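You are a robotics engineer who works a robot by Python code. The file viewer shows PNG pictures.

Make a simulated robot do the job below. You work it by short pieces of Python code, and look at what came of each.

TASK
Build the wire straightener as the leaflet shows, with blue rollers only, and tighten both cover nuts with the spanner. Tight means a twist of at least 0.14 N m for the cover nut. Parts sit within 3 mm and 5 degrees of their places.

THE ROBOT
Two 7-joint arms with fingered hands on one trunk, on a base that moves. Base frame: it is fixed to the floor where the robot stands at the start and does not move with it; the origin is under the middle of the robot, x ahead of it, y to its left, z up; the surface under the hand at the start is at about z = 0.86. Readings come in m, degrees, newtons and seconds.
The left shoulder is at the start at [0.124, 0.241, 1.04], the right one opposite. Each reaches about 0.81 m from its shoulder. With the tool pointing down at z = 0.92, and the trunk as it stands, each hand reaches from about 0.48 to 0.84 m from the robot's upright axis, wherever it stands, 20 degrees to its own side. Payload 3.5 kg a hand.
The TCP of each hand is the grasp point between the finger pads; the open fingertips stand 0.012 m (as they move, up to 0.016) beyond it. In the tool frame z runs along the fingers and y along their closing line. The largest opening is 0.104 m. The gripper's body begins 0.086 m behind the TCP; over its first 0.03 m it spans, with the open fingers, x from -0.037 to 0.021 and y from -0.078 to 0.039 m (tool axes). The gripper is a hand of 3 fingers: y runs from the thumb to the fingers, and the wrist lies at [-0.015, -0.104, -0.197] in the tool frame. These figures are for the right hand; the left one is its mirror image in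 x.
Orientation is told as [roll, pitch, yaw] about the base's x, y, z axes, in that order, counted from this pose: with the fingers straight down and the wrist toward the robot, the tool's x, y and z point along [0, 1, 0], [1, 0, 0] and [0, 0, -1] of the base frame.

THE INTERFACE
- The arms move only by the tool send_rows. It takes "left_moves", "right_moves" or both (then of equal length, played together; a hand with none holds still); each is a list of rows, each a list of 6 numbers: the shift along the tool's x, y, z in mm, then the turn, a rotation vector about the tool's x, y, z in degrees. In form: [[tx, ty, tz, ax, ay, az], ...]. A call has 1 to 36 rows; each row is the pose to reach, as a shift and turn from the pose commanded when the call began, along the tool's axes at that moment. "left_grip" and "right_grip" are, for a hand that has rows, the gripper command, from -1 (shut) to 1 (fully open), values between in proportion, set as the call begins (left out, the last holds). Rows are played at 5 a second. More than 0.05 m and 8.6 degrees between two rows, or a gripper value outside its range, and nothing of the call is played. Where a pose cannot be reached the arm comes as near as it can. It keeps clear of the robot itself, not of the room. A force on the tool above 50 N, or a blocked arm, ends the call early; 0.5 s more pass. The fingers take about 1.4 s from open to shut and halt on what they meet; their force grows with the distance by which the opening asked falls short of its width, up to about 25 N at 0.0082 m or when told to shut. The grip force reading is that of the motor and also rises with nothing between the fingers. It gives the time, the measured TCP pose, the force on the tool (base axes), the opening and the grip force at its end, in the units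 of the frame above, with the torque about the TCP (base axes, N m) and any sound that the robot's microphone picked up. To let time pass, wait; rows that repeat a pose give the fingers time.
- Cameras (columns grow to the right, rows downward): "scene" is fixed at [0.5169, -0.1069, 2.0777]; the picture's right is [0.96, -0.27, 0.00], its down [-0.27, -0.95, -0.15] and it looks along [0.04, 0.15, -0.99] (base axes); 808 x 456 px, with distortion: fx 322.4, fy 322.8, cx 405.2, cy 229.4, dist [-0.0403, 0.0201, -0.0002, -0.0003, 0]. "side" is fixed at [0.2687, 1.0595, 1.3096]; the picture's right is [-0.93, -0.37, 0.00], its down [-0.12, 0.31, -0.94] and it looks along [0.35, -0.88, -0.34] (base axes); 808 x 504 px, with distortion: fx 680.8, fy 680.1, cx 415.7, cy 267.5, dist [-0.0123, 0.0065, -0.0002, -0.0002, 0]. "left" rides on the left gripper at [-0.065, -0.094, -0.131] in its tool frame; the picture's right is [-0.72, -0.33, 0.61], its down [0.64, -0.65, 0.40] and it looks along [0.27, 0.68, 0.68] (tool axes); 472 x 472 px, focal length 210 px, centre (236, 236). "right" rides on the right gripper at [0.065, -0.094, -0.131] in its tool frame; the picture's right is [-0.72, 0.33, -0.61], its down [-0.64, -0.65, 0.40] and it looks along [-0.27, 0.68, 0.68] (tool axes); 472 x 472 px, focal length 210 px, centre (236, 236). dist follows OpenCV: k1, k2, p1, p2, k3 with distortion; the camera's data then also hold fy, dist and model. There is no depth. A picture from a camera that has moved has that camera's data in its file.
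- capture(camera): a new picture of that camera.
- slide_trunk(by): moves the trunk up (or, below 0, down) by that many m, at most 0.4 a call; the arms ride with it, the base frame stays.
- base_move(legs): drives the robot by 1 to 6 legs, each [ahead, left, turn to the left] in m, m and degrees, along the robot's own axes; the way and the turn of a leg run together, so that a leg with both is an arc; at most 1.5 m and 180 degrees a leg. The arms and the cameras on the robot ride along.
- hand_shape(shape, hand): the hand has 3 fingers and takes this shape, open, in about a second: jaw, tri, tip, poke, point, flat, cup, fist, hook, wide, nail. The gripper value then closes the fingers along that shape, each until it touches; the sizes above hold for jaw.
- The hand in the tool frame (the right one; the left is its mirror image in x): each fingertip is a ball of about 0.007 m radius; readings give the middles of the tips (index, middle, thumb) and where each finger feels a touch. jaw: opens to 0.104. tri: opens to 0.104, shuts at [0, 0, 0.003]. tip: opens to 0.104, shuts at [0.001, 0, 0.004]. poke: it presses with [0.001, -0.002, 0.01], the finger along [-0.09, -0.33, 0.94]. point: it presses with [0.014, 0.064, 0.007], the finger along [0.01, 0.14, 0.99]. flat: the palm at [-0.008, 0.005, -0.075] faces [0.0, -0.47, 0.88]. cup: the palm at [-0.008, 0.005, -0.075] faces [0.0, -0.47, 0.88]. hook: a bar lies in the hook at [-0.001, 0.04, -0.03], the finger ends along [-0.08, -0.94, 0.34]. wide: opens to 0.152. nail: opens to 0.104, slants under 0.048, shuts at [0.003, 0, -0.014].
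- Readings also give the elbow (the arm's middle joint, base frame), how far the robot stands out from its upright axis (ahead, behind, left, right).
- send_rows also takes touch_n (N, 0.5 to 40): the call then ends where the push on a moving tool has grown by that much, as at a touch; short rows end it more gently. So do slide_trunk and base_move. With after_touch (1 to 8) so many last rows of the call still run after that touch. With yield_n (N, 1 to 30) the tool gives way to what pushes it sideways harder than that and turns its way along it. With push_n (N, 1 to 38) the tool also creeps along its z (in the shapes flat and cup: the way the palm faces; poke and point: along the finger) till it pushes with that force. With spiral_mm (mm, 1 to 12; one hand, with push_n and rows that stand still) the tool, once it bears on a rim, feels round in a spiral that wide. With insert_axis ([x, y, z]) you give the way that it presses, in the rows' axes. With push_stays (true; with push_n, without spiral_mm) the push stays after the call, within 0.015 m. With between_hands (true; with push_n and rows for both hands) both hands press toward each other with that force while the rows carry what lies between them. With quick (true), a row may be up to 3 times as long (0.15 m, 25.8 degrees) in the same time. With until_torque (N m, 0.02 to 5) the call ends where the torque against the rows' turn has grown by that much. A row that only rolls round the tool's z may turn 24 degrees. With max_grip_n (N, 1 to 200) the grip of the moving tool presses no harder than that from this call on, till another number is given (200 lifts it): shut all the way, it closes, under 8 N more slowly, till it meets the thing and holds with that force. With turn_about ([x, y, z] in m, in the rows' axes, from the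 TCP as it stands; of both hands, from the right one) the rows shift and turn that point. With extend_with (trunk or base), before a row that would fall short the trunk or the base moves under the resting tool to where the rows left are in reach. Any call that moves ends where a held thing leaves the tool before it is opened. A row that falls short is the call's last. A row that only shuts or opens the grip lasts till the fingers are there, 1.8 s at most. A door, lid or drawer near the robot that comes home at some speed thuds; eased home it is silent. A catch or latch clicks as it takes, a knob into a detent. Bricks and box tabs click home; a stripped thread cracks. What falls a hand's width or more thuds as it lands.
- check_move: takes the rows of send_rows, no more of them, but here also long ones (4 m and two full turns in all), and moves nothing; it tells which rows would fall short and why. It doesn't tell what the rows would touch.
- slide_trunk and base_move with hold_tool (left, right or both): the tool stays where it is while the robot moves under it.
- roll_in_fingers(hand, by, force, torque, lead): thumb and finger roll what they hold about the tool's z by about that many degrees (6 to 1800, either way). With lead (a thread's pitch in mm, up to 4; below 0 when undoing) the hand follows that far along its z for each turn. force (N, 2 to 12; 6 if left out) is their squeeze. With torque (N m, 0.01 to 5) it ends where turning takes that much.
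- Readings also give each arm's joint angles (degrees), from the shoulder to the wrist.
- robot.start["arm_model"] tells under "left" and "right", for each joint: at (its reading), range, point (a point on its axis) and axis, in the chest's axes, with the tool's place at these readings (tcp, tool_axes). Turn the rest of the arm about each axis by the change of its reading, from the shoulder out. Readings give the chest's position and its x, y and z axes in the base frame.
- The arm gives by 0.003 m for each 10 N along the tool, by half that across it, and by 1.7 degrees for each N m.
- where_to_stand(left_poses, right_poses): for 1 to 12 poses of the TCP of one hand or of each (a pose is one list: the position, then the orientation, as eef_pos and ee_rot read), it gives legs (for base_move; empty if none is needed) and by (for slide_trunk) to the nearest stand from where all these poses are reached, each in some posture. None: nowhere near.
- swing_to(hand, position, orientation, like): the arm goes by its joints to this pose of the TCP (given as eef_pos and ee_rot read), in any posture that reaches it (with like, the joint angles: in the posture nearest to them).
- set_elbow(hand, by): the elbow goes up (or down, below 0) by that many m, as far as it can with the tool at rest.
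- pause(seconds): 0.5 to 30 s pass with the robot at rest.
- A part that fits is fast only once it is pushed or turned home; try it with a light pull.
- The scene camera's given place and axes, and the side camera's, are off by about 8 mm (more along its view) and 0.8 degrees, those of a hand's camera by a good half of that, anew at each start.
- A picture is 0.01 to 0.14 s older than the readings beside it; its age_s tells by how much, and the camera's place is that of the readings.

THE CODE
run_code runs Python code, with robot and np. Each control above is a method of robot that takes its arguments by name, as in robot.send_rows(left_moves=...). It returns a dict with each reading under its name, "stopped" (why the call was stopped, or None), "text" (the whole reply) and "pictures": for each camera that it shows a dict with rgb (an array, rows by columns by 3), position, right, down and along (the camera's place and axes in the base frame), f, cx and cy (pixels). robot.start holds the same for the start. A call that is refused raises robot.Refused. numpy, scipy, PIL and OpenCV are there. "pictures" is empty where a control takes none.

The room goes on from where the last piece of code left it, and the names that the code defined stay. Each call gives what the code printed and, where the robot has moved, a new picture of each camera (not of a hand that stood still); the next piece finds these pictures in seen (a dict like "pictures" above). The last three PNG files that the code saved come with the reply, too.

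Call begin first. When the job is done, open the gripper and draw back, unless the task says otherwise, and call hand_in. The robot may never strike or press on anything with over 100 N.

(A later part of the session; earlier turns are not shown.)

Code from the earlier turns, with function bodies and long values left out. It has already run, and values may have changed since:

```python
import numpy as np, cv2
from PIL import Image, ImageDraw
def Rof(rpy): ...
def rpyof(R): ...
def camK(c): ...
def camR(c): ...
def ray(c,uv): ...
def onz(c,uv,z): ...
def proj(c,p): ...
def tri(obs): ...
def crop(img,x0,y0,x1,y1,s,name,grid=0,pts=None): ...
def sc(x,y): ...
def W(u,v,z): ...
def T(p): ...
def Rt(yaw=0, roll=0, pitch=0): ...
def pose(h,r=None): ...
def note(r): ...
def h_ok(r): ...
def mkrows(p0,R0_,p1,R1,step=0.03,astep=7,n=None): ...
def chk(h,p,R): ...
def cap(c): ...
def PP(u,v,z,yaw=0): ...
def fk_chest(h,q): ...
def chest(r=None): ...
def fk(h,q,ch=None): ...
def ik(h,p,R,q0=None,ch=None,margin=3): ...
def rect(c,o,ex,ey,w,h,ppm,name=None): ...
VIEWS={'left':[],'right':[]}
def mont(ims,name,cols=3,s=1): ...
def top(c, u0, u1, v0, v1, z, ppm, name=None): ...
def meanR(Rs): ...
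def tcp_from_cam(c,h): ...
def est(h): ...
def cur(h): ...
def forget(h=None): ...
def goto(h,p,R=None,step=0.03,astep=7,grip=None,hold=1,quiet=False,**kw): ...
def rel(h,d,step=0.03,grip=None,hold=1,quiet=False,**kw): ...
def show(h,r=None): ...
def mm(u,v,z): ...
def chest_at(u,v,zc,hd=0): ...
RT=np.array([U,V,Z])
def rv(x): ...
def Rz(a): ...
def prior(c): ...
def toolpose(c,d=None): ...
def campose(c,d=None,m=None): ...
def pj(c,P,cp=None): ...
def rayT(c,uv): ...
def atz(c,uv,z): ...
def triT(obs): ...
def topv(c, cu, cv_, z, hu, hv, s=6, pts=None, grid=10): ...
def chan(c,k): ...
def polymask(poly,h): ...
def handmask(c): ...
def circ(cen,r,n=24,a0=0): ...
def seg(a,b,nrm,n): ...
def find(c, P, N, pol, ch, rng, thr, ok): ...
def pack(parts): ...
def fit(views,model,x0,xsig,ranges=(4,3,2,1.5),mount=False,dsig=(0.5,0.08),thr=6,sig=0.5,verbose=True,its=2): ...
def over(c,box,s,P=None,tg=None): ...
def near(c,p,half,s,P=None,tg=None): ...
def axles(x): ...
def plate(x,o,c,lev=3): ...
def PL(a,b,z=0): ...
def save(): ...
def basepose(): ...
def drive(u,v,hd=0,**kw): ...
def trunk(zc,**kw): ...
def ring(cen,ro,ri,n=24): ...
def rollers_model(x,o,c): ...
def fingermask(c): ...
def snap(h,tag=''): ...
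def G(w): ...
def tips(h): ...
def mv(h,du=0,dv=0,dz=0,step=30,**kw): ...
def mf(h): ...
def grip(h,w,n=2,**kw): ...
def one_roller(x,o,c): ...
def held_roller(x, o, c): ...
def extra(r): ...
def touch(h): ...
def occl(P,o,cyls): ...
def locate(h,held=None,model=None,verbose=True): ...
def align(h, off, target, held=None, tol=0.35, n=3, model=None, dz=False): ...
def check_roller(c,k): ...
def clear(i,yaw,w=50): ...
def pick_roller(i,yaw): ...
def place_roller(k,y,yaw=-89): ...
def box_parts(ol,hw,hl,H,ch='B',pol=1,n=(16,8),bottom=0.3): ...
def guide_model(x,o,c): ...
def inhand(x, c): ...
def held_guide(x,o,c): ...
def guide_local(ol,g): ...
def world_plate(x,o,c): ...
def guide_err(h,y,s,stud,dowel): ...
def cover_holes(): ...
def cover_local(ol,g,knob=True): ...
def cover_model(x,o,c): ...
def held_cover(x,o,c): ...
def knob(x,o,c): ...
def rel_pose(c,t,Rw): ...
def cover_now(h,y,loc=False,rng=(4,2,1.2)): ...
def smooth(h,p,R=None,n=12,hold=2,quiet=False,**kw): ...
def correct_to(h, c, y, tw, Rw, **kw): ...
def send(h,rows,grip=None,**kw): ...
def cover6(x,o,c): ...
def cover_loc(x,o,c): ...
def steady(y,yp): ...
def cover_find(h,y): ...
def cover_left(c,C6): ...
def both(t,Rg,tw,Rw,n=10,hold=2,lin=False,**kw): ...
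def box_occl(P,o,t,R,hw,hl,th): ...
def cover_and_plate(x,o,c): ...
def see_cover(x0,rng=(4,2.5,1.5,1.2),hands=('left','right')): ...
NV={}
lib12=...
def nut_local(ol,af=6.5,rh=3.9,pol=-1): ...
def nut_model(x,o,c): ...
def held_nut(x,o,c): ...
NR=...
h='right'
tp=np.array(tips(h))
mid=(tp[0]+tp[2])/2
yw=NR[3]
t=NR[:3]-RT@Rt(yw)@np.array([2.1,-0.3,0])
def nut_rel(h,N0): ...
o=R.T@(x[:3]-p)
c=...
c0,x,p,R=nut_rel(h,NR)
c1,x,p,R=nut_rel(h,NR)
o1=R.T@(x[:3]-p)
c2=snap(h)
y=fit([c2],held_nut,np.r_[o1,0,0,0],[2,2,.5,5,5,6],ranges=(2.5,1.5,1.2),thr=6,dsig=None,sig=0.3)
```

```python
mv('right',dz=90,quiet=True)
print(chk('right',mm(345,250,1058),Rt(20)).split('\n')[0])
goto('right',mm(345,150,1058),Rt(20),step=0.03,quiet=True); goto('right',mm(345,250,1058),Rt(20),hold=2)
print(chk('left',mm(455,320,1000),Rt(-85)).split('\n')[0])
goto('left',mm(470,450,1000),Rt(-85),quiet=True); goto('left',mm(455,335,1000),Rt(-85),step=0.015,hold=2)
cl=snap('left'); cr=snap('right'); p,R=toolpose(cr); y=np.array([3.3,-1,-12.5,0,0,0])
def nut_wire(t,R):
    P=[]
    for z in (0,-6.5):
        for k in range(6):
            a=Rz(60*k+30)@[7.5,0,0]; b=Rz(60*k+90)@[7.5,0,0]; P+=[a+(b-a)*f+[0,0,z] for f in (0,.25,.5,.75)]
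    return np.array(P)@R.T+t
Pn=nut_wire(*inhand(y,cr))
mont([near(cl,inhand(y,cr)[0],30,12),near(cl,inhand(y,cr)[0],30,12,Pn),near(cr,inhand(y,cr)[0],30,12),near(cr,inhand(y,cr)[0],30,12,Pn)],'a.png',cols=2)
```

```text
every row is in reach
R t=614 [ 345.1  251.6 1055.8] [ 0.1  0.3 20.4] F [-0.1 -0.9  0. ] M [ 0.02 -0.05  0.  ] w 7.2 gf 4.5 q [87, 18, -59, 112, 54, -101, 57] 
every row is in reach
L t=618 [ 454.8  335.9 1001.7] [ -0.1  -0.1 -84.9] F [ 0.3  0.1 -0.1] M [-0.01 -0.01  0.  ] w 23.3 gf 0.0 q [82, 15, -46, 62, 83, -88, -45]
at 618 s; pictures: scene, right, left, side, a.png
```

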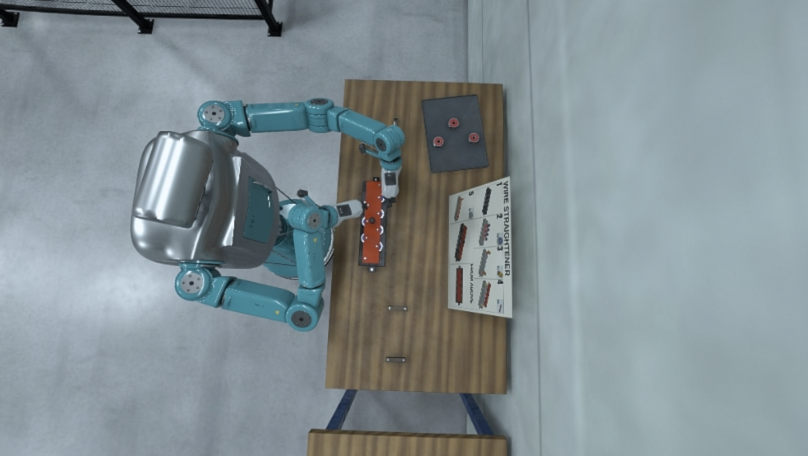

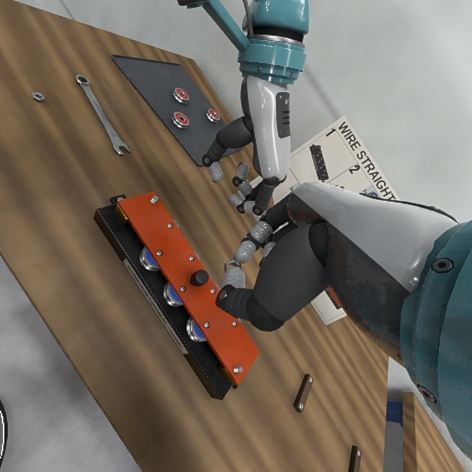

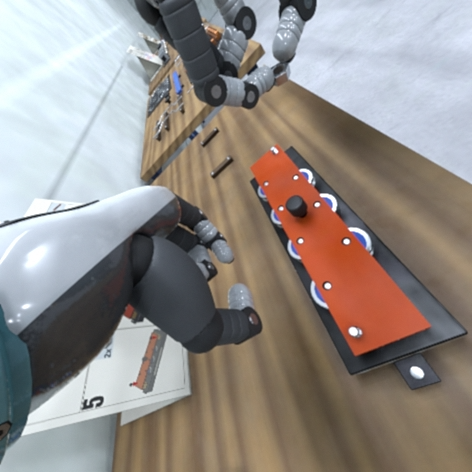

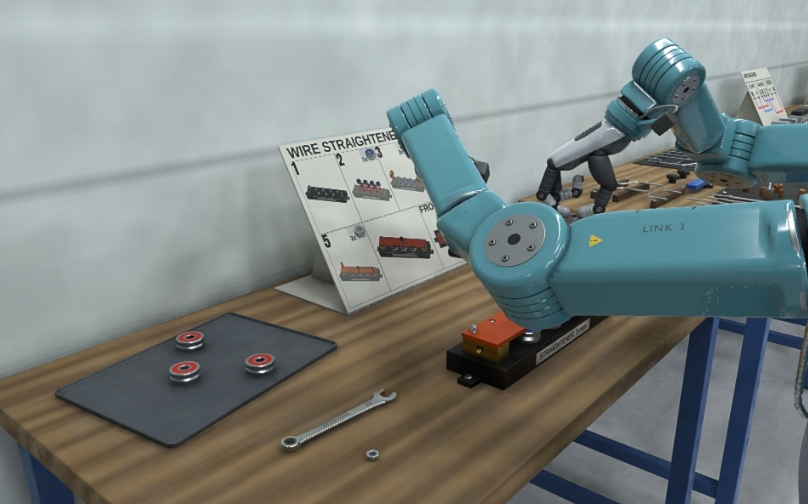

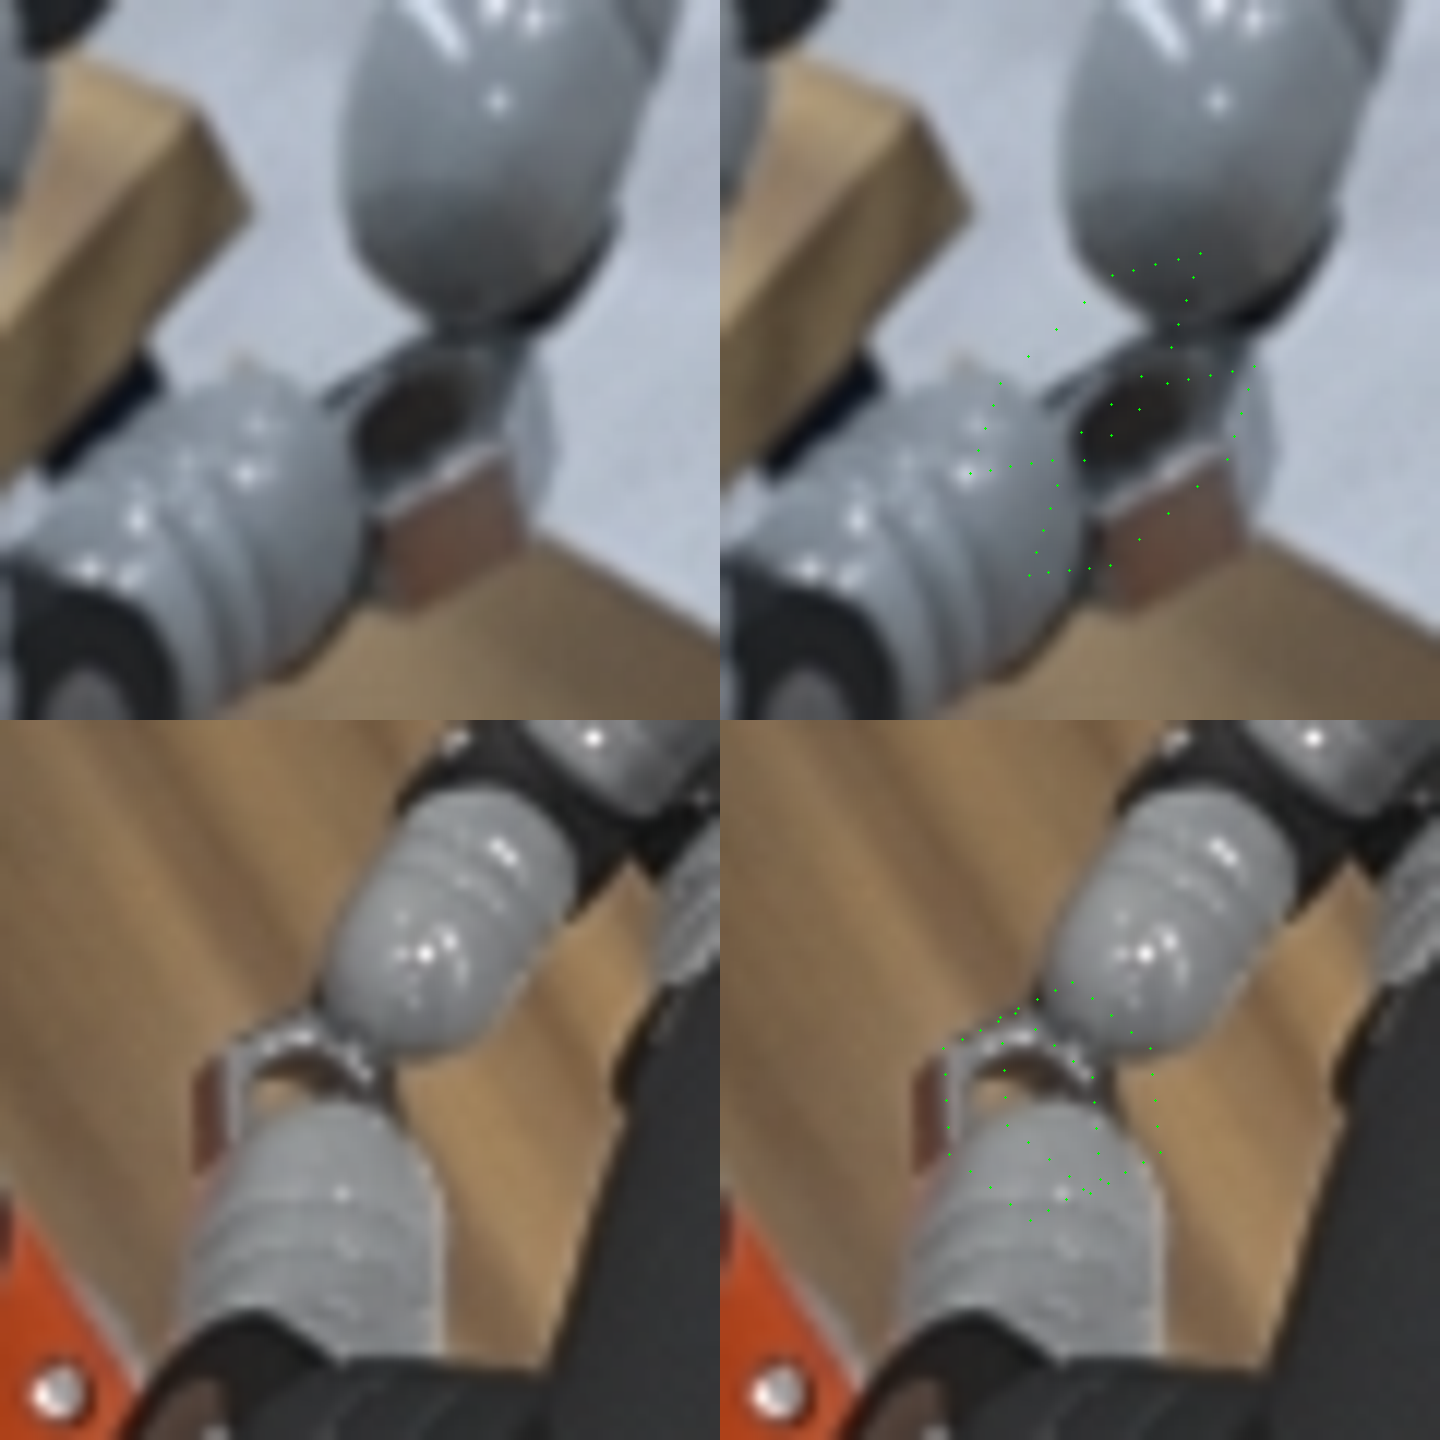

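```python
h='right'
smooth(h,mm(392,180,945),Rt(20),n=18,hold=0)
smooth(h,mm(490,170,935),Rt(20),n=12,hold=0)
smooth(h,mm(490,170,866),Rt(20),n=10,hold=1)
c=snap(h)
mont([near(c,toolpose(c)[0]+[0,0,12],30,12)],'a.png',cols=1)
```

```text
R t=622 [390.8 181.1 942.9] [ 0.1  0.3 20.4] F [-0.4 -0.2 -0.4] M [-0.03  0.01  0.03] w 7.2 gf 4.8 q [74, 32, -64, 110, 46, -83, 47] 
R t=624 [489.6 170.2 931.5] [ 0.  -0.1 20.3] F [-0.1 -0.6 -0.6] M [0.01 0.   0.01] w 7.6 gf 4.8 q [77, 24, -64, 83, 49, -71, 31] 
  (off the aim by [-2.7  1.7 -3.4] mm 0.3 deg)
R t=627 [487.3 171.7 862.6] [-0.  -0.1 20.3] F [ 0.8  0.1 -1. ] M [-0.02  0.03 -0.04] w 7.5 gf 5.1 q [71, 23, -66, 80, 44, -64, 32]
at 627 s; pictures: scene, right, side, a.png
```

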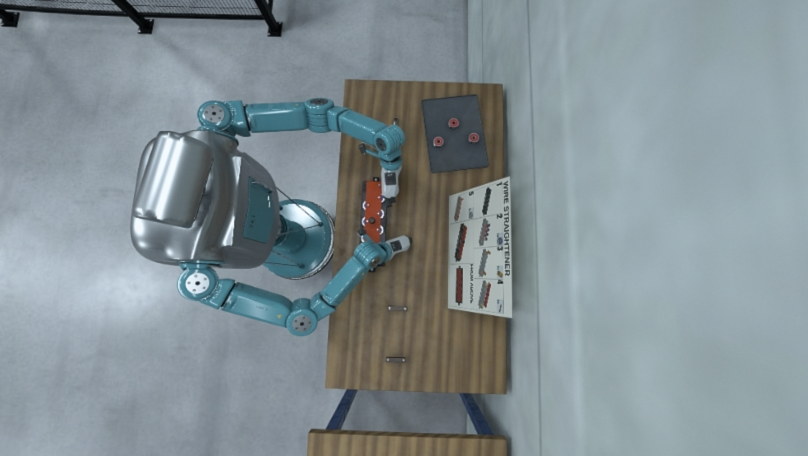

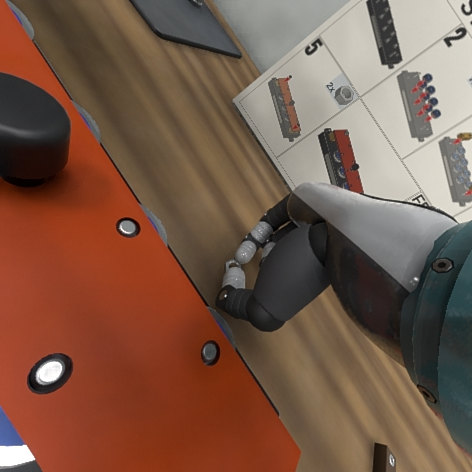

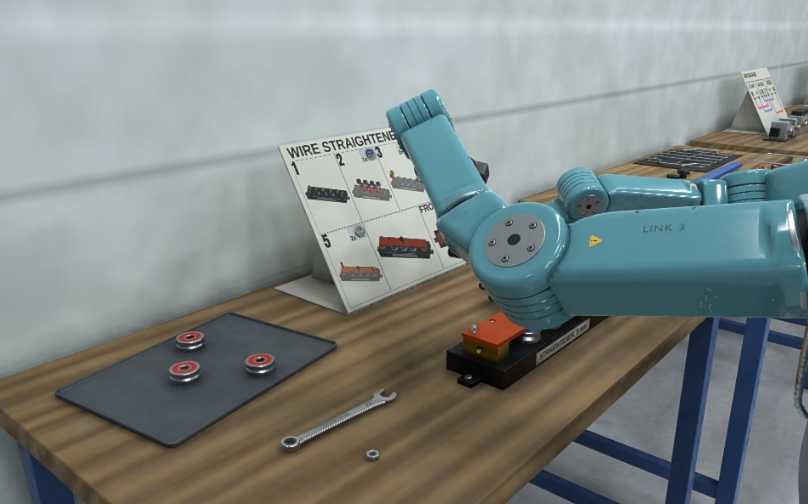

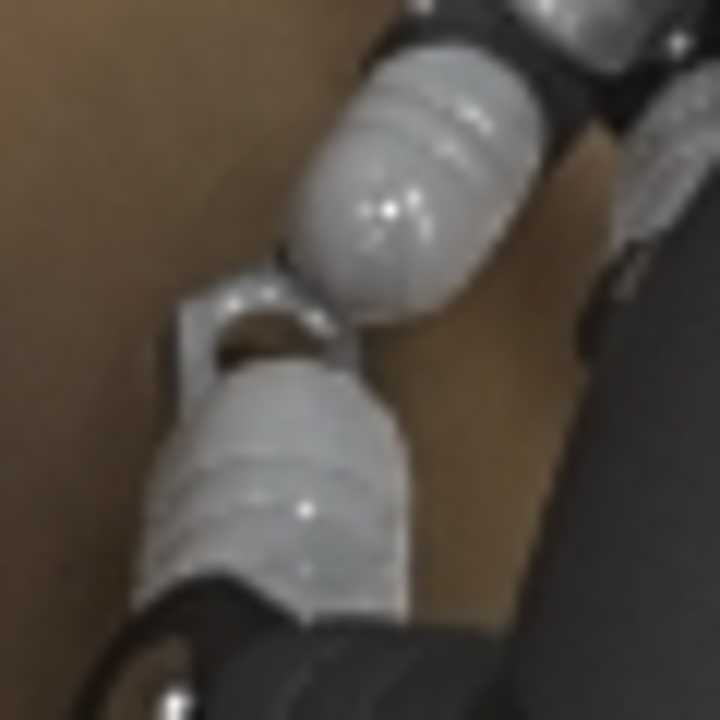

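```python
smooth(h,mm(505,150,872),Rt(20),n=6,hold=0)
smooth(h,mm(490,20,885),Rt(89),n=22,hold=1)
c=snap(h)
def rest_model(x,o,c):
    R=Rz(x[3]); ol=R.T@(o-x[:3]); parts=box_parts(ol,x[4],x[5],x[6],ch='R',pol=1,n=(8,24),bottom=0.3)
    P,N,pol,ch,ok,w=pack(parts); return P@R.T+x[:3],N@R.T,pol,ch,ok,w
vs=[c,c0,NV['right'][1],NV['right'][0]]
RS=fit(vs,rest_model,[484,-58,872,-0.9,38,7,12],[4,4,2,2,4,3,2],ranges=(4,3,2,1.5),thr=4,dsig=(0.4,0.05))
mont([near(v,RS[:3],50,6,rest_model(RS,campose(v)[0],v)[0]) for v in vs[:3]]+[topv(c,484,-58,872,50,50,6)],'a.png',cols=2)
```

```text
R t=628 [504.9 149.5 871.1] [ 0.2  0.5 19.8] F [-0.3  0.4  0.7] M [ 0.02 -0.02 -0.01] w 7.5 gf 5.1 q [72, 24, -64, 75, 47, -63, 27] 
  >> right hand out of reach, approached as far as the arm can: row 22 (row 22: the arm is stretched; short by 0.003 m and 1.0 degrees)
R t=633 [490.5  23.1 885.6] [ 0.3  0.3 88.1] F [-0.2  0.3  0.3] M [-0.    0.01 -0.01] w 7.5 gf 5.1 q [89, 12, -53, 6, 91, -89, -98] 
fit n 154 med|r| 0.11 x [486.06 -57.34 871.37  -0.99  34.99   7.76  11.  ] sd [0.59 0.28 0.58 0.17 0.26 0.11 0.4 ]
at 633 s; pictures: scene, right, side, a.png
```

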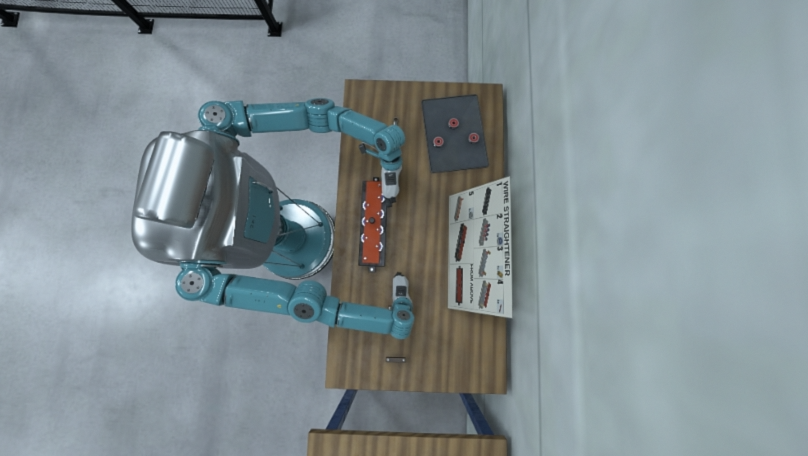

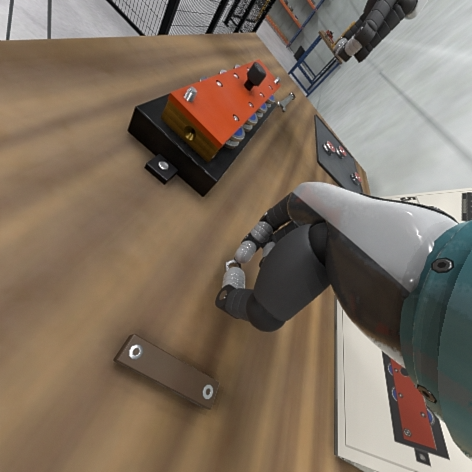

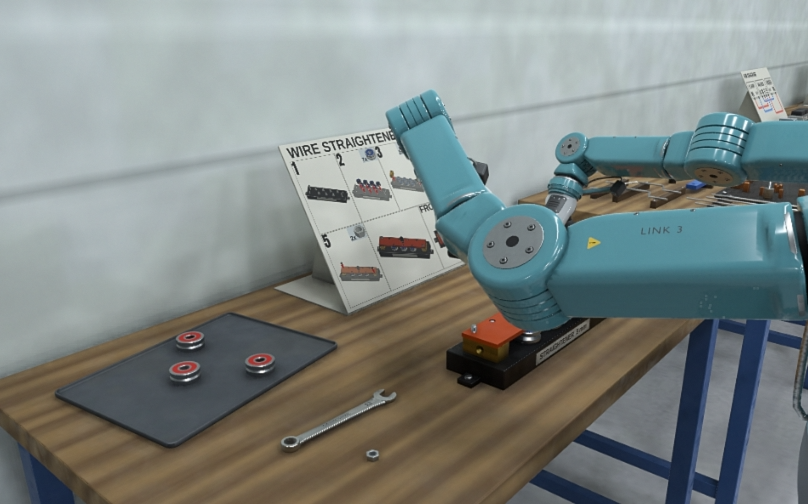

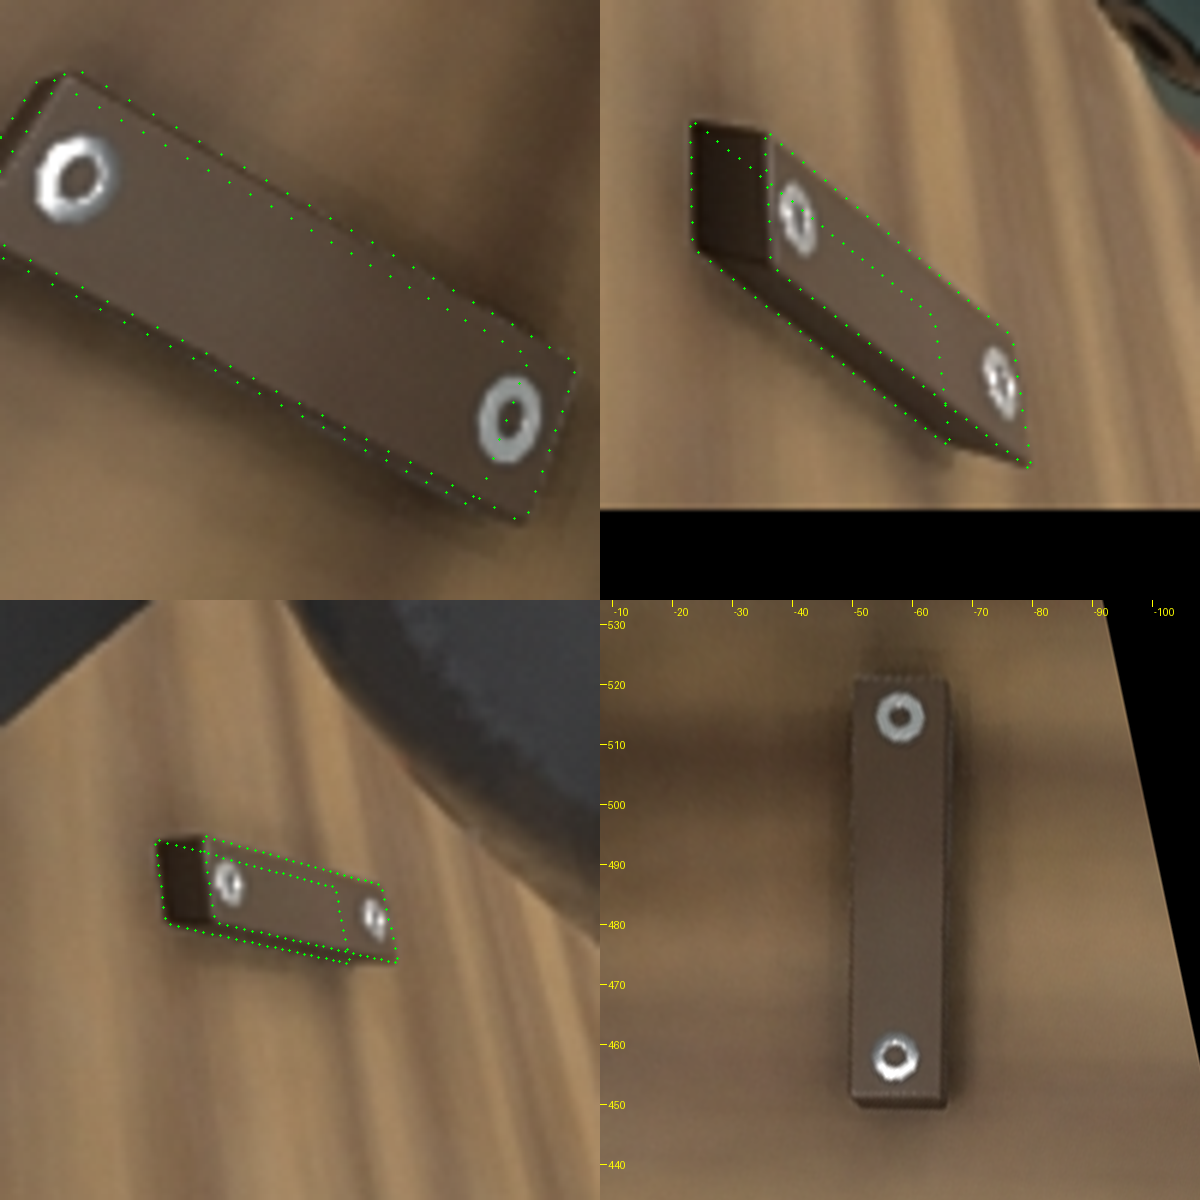

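```python
goto('left',mm(400,560,1060),Rt(-50),step=0.04)
drive(-0.07,0.19,0,hold_tool='right'); trunk(1.14,hold_tool='right')
t=np.array([486,-57.4,0])-RT@Rt(89)@np.array([3.5,-0.7,0])
smooth(h,mm(t[0],t[1],882),Rt(89),n=12,hold=2)
def rest_loc(x,o,c): return rest_model(RS,o,c)
c=snap(h)
def screws(x,o,c):
    parts=[]
    for s in (1,-1):
        P,N=circ(RS[:3]+Rz(RS[3])@[s*28.3,0,0.3],x[0],16); parts.append((P,N,-1,'g',True,1.))
    return pack(parts)
p,R=toolpose(c); print(p+R@[3.5,-0.7,0])
mont([near(c,p+[0,0,0],45,9,np.r_[rest_model(RS,campose(c)[0],c)[0],screws([4],0,0)[0]])],'a.png',cols=1)
```

```text
L t=635 [ 400.1  559.1 1060.9] [  0.    0.1 -50.1] F [-0.4  1.7  0.3] M [-0.01 -0.    0.  ] w 23.3 gf 0.0 q [73, 52, -32, 94, 86, -90, -16] 
base [-0.131  0.269 -0.7  ] chest [-0.079  0.268  1.169]  ['cut short: leg 1']
chest [-0.08   0.267  1.166]  ['right hand out of reach, approached as far as the arm can: row 1']
  >> right hand out of reach, approached as far as the arm can: row 5 (row 5: the arm is stretched; short by 0.01 m and 0.0 degrees)
  (off the aim by [-1.5 59.3  2.5] mm 0.5 deg)
R t=638 [488.    2.5 884.5] [ 0.2  0.2 88.6] F [-0.3  0.2 -0.9] M [ 0.01 -0.02 -0.03] w 7.5 gf 5.0 q [87, 17, -56, 12, 94, -90, -97] 
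[484.6887   2.3256 884.7859]
at 638 s; pictures: scene, right, left, side, a.png
```

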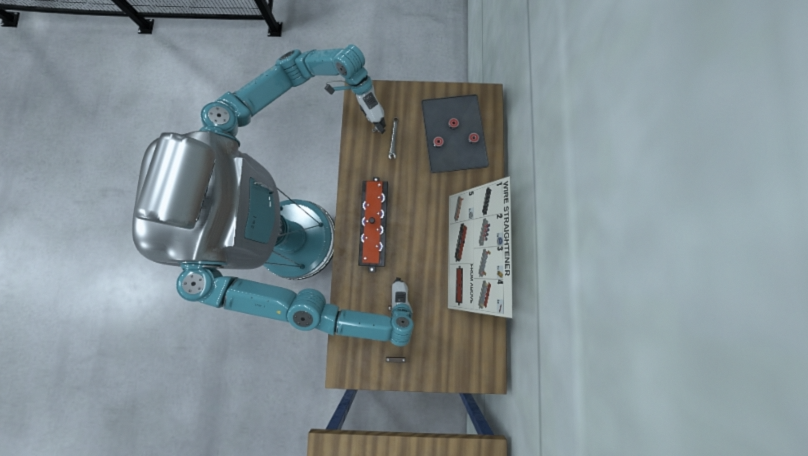

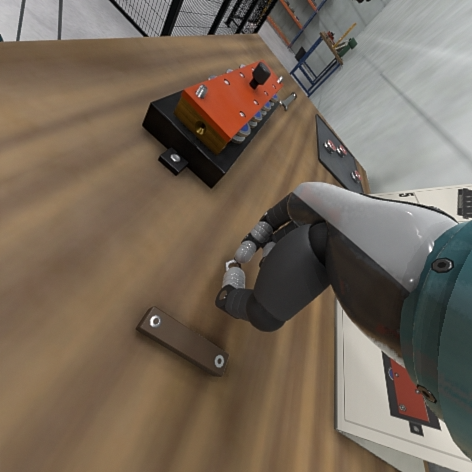

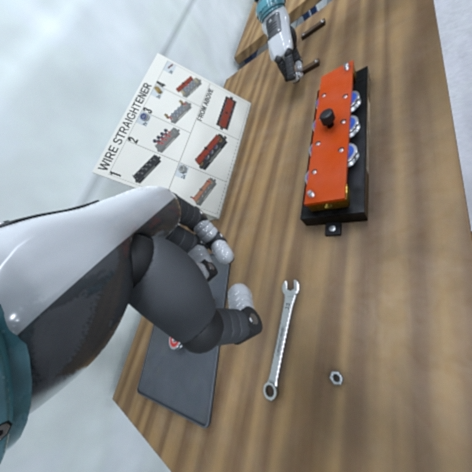

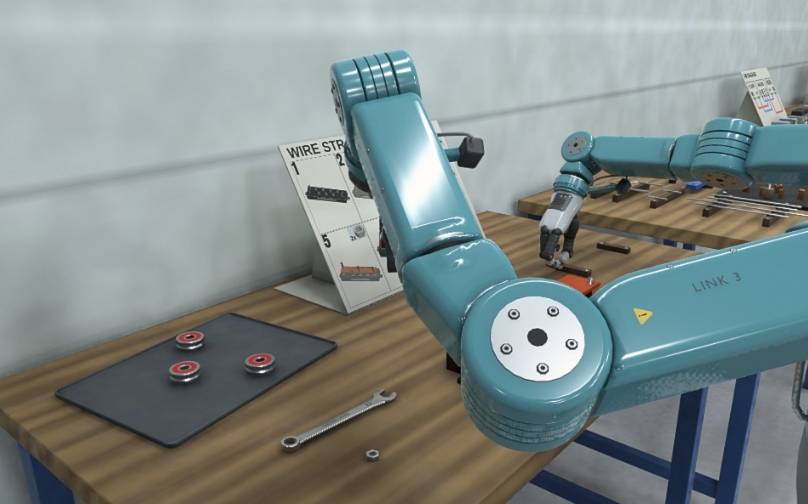

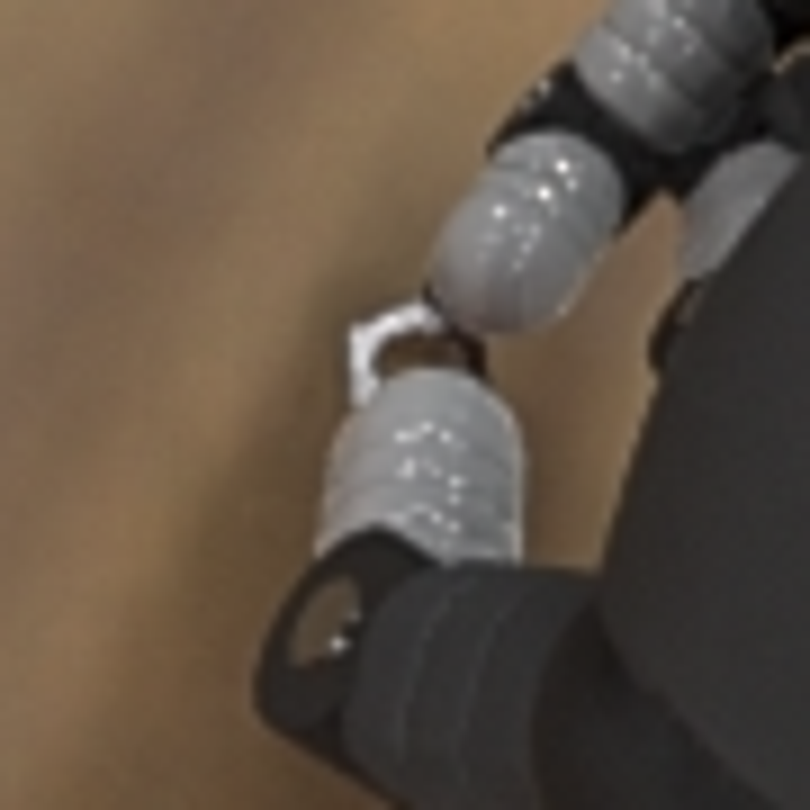

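```python
smooth(h,mm(445,0,900),Rt(89),n=8,hold=1)
drive(-0.07,0.19,0)
smooth(h,mm(t[0],t[1],882),Rt(89),n=10,hold=2)
c=snap(h); p,R=toolpose(c); print(p+R@[3.5,-0.7,0])
mont([near(c,p+[0,0,0],45,9,np.r_[rest_model(RS,campose(c)[0],c)[0],screws([4],0,0)[0]])],'a.png',cols=1)
```

```text
R t=640 [444.2   1.6 901.4] [ 0.3 -0.1 88.6] F [-0.1 -0.4  1.3] M [ 0.01 -0.01  0.01] w 7.5 gf 5.3 q [75, 35, -51, 56, 96, -89, -75] 
base [-0.075  0.19  -0.3  ] chest [-0.019  0.187  1.166]  
R t=644 [489.9 -57.1 882.3] [ 0. -0. 89.] F [-0.1 -0.  -0.5] M [ 0.02 -0.    0.  ] w 7.5 gf 5.3 q [70, 37, -50, 64, 95, -85, -71] 
[486.9325 -57.4043 882.0627]
at 644 s; pictures: scene, right, left, side, a.png
```

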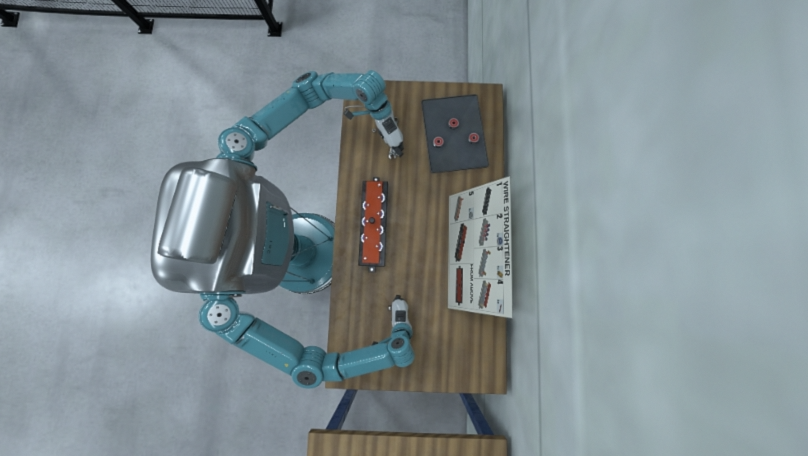

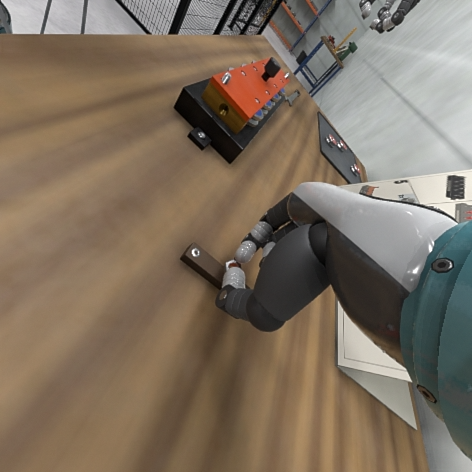

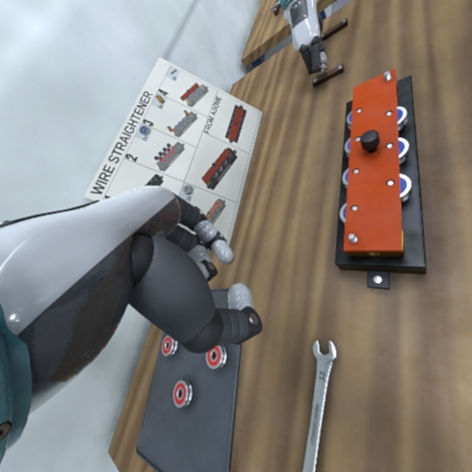

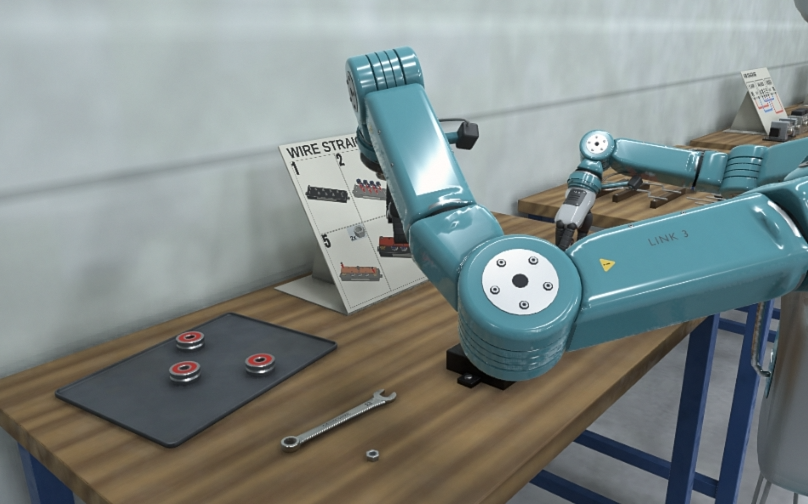

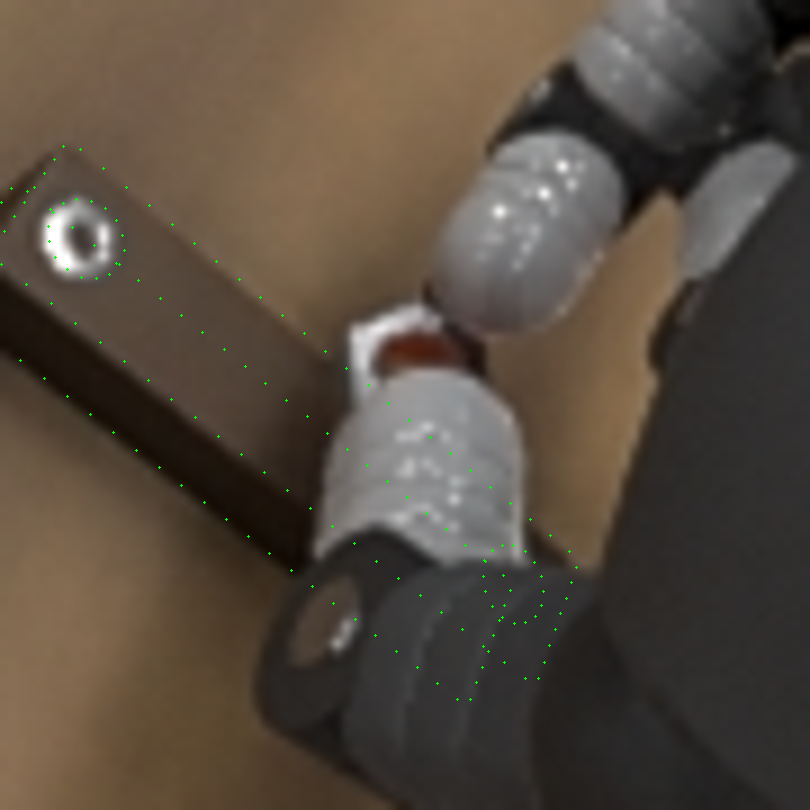

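```python
r=mv(h,dz=-16.5,step=1,touch_n=3,hold=1); print(touch(h))
c1=snap(h)
grip(h,23); c2=snap(h)
mv(h,dz=6,step=2,hold=2)
N2=np.array([486,-57.4,878.5,89,6.5,4.15])
c3,x,p,R=nut_rel(h,N2); print(x)
mont([near(c,x[:3],30,9) for c in (c1,c2)]+[near(c3,x[:3],30,9,nut_model(x,0,0)[0])],'a.png',cols=3)
```

```text
R t=648 [488.8 -57.3 868.6] [ 0.1 -0.1 89. ] F [-0.4 -0.7  0.5] M [ 0.01  0.   -0.02] w 7.6 gf 5.8 q [69, 36, -50, 63, 95, -84, -72] STOP: stopped in row 17 (right hand): the force on the tool changed by as much as was asked; the commanded pose now lies on the row's line, as far along as the tool got
['right_touch: [[0.0012, 0.0045, -0.0079], -, [0.0009, -0.0082, -0.008]]']
R t=649 [489.  -57.3 868.8] [ 0.1 -0.1 89. ] F [-0.6  0.1  0.5] M [ 0.01 -0.04  0.01] w 22.3 gf 0.1 q [69, 36, -50, 63, 95, -84, -72] 
R t=650 [489.9 -56.5 874.7] [ 0.  -0.1 89. ] F [-0.1  0.7  0.4] M [ 0.    0.   -0.03] w 22.5 gf 0.1 q [70, 36, -50, 63, 95, -85, -71] 
  nut in tool [ 5.09 -2.18 -3.36] turn 90.0 n 34 0.22
[485.5411 -58.6074 878.5     90.0097   6.5      4.15  ]
at 651 s; pictures: scene, right, side, a.png
```

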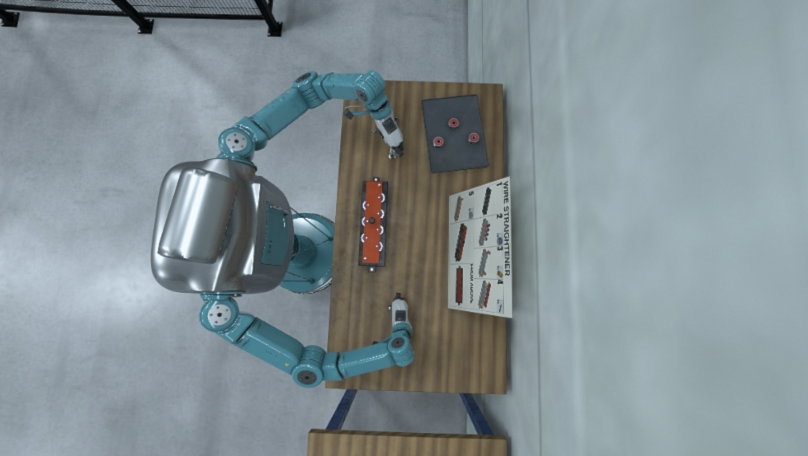

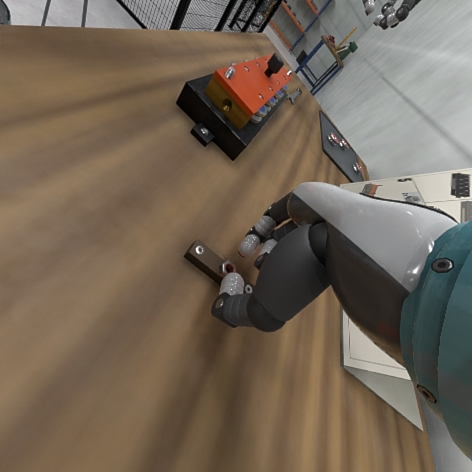

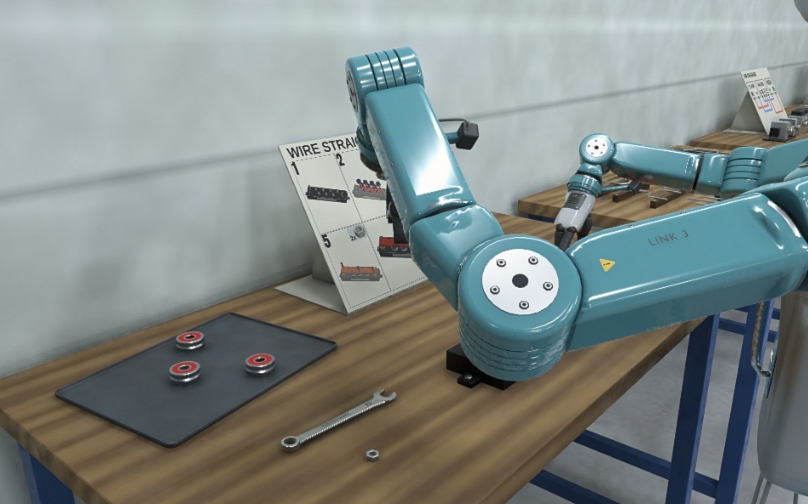

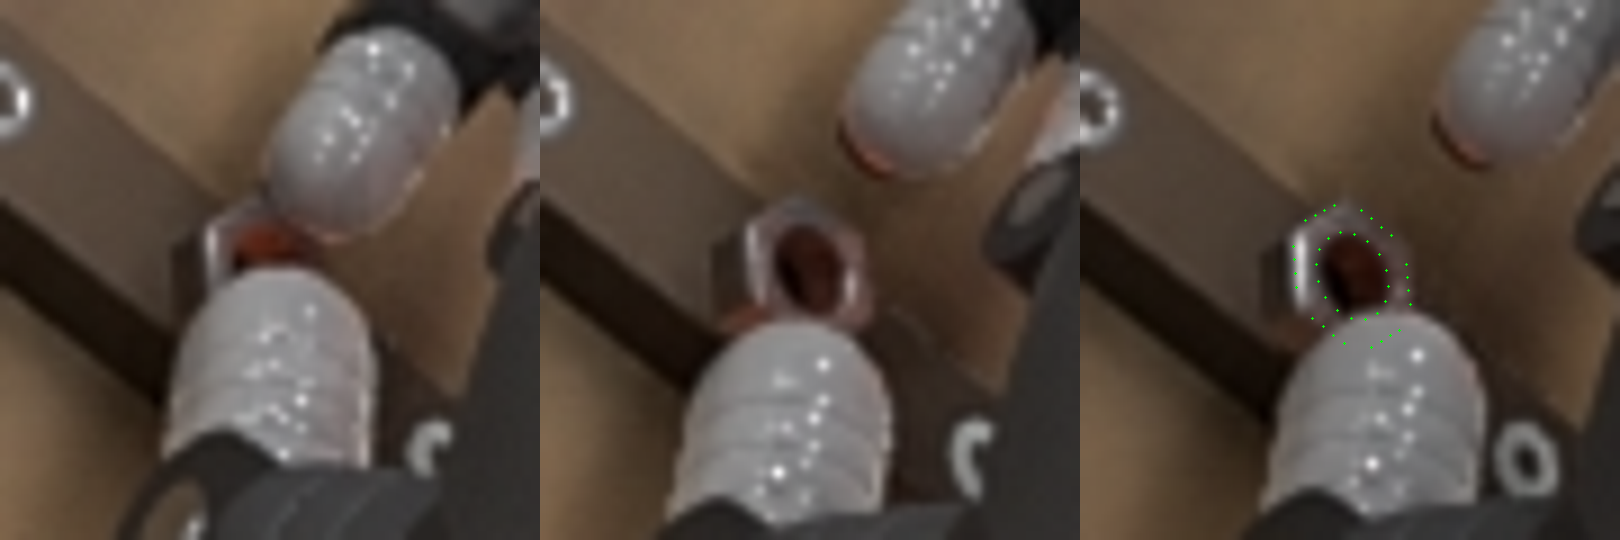

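```python
c=snap('right'); cl=snap('left'); s=cap('scene'); sd=cap('side')
Image.fromarray(c['rgb']).resize((944,944),Image.BICUBIC).save('a.png')
Image.fromarray(sd['rgb']).save('b.png')
Image.fromarray(cl['rgb']).resize((944,944),Image.BICUBIC).save('c.png')
show('right'); show('left'); print(tips('right')); print(x,N2)
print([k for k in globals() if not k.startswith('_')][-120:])
```

```text
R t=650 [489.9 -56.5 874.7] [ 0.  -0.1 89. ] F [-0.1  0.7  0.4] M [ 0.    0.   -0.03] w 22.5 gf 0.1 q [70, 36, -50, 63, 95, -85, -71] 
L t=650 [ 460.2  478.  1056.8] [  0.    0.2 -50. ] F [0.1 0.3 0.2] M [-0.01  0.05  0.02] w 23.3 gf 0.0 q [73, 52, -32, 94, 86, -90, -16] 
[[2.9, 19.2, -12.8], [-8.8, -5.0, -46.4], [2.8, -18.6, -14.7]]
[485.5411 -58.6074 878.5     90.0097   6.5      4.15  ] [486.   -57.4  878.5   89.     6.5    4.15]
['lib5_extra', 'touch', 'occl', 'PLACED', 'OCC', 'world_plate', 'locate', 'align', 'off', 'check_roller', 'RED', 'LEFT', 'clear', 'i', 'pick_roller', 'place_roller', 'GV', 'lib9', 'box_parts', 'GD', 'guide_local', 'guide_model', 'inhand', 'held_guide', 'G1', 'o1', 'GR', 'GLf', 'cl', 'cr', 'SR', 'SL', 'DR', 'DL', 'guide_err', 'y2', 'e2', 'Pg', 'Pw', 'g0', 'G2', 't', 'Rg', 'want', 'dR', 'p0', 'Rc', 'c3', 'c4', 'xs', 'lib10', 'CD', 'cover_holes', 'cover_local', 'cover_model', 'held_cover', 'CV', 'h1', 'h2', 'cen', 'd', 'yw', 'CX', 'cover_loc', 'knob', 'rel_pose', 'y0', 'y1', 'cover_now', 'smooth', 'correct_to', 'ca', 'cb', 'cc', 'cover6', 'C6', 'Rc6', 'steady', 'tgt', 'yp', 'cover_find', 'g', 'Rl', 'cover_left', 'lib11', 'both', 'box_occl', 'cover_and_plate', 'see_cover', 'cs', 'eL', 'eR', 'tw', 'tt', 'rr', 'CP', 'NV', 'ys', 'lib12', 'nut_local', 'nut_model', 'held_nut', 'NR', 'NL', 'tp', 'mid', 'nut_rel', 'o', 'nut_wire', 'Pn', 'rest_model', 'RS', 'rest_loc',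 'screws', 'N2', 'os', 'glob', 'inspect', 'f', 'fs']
at 651 s; pictures: a.png, b.png, c.png
```

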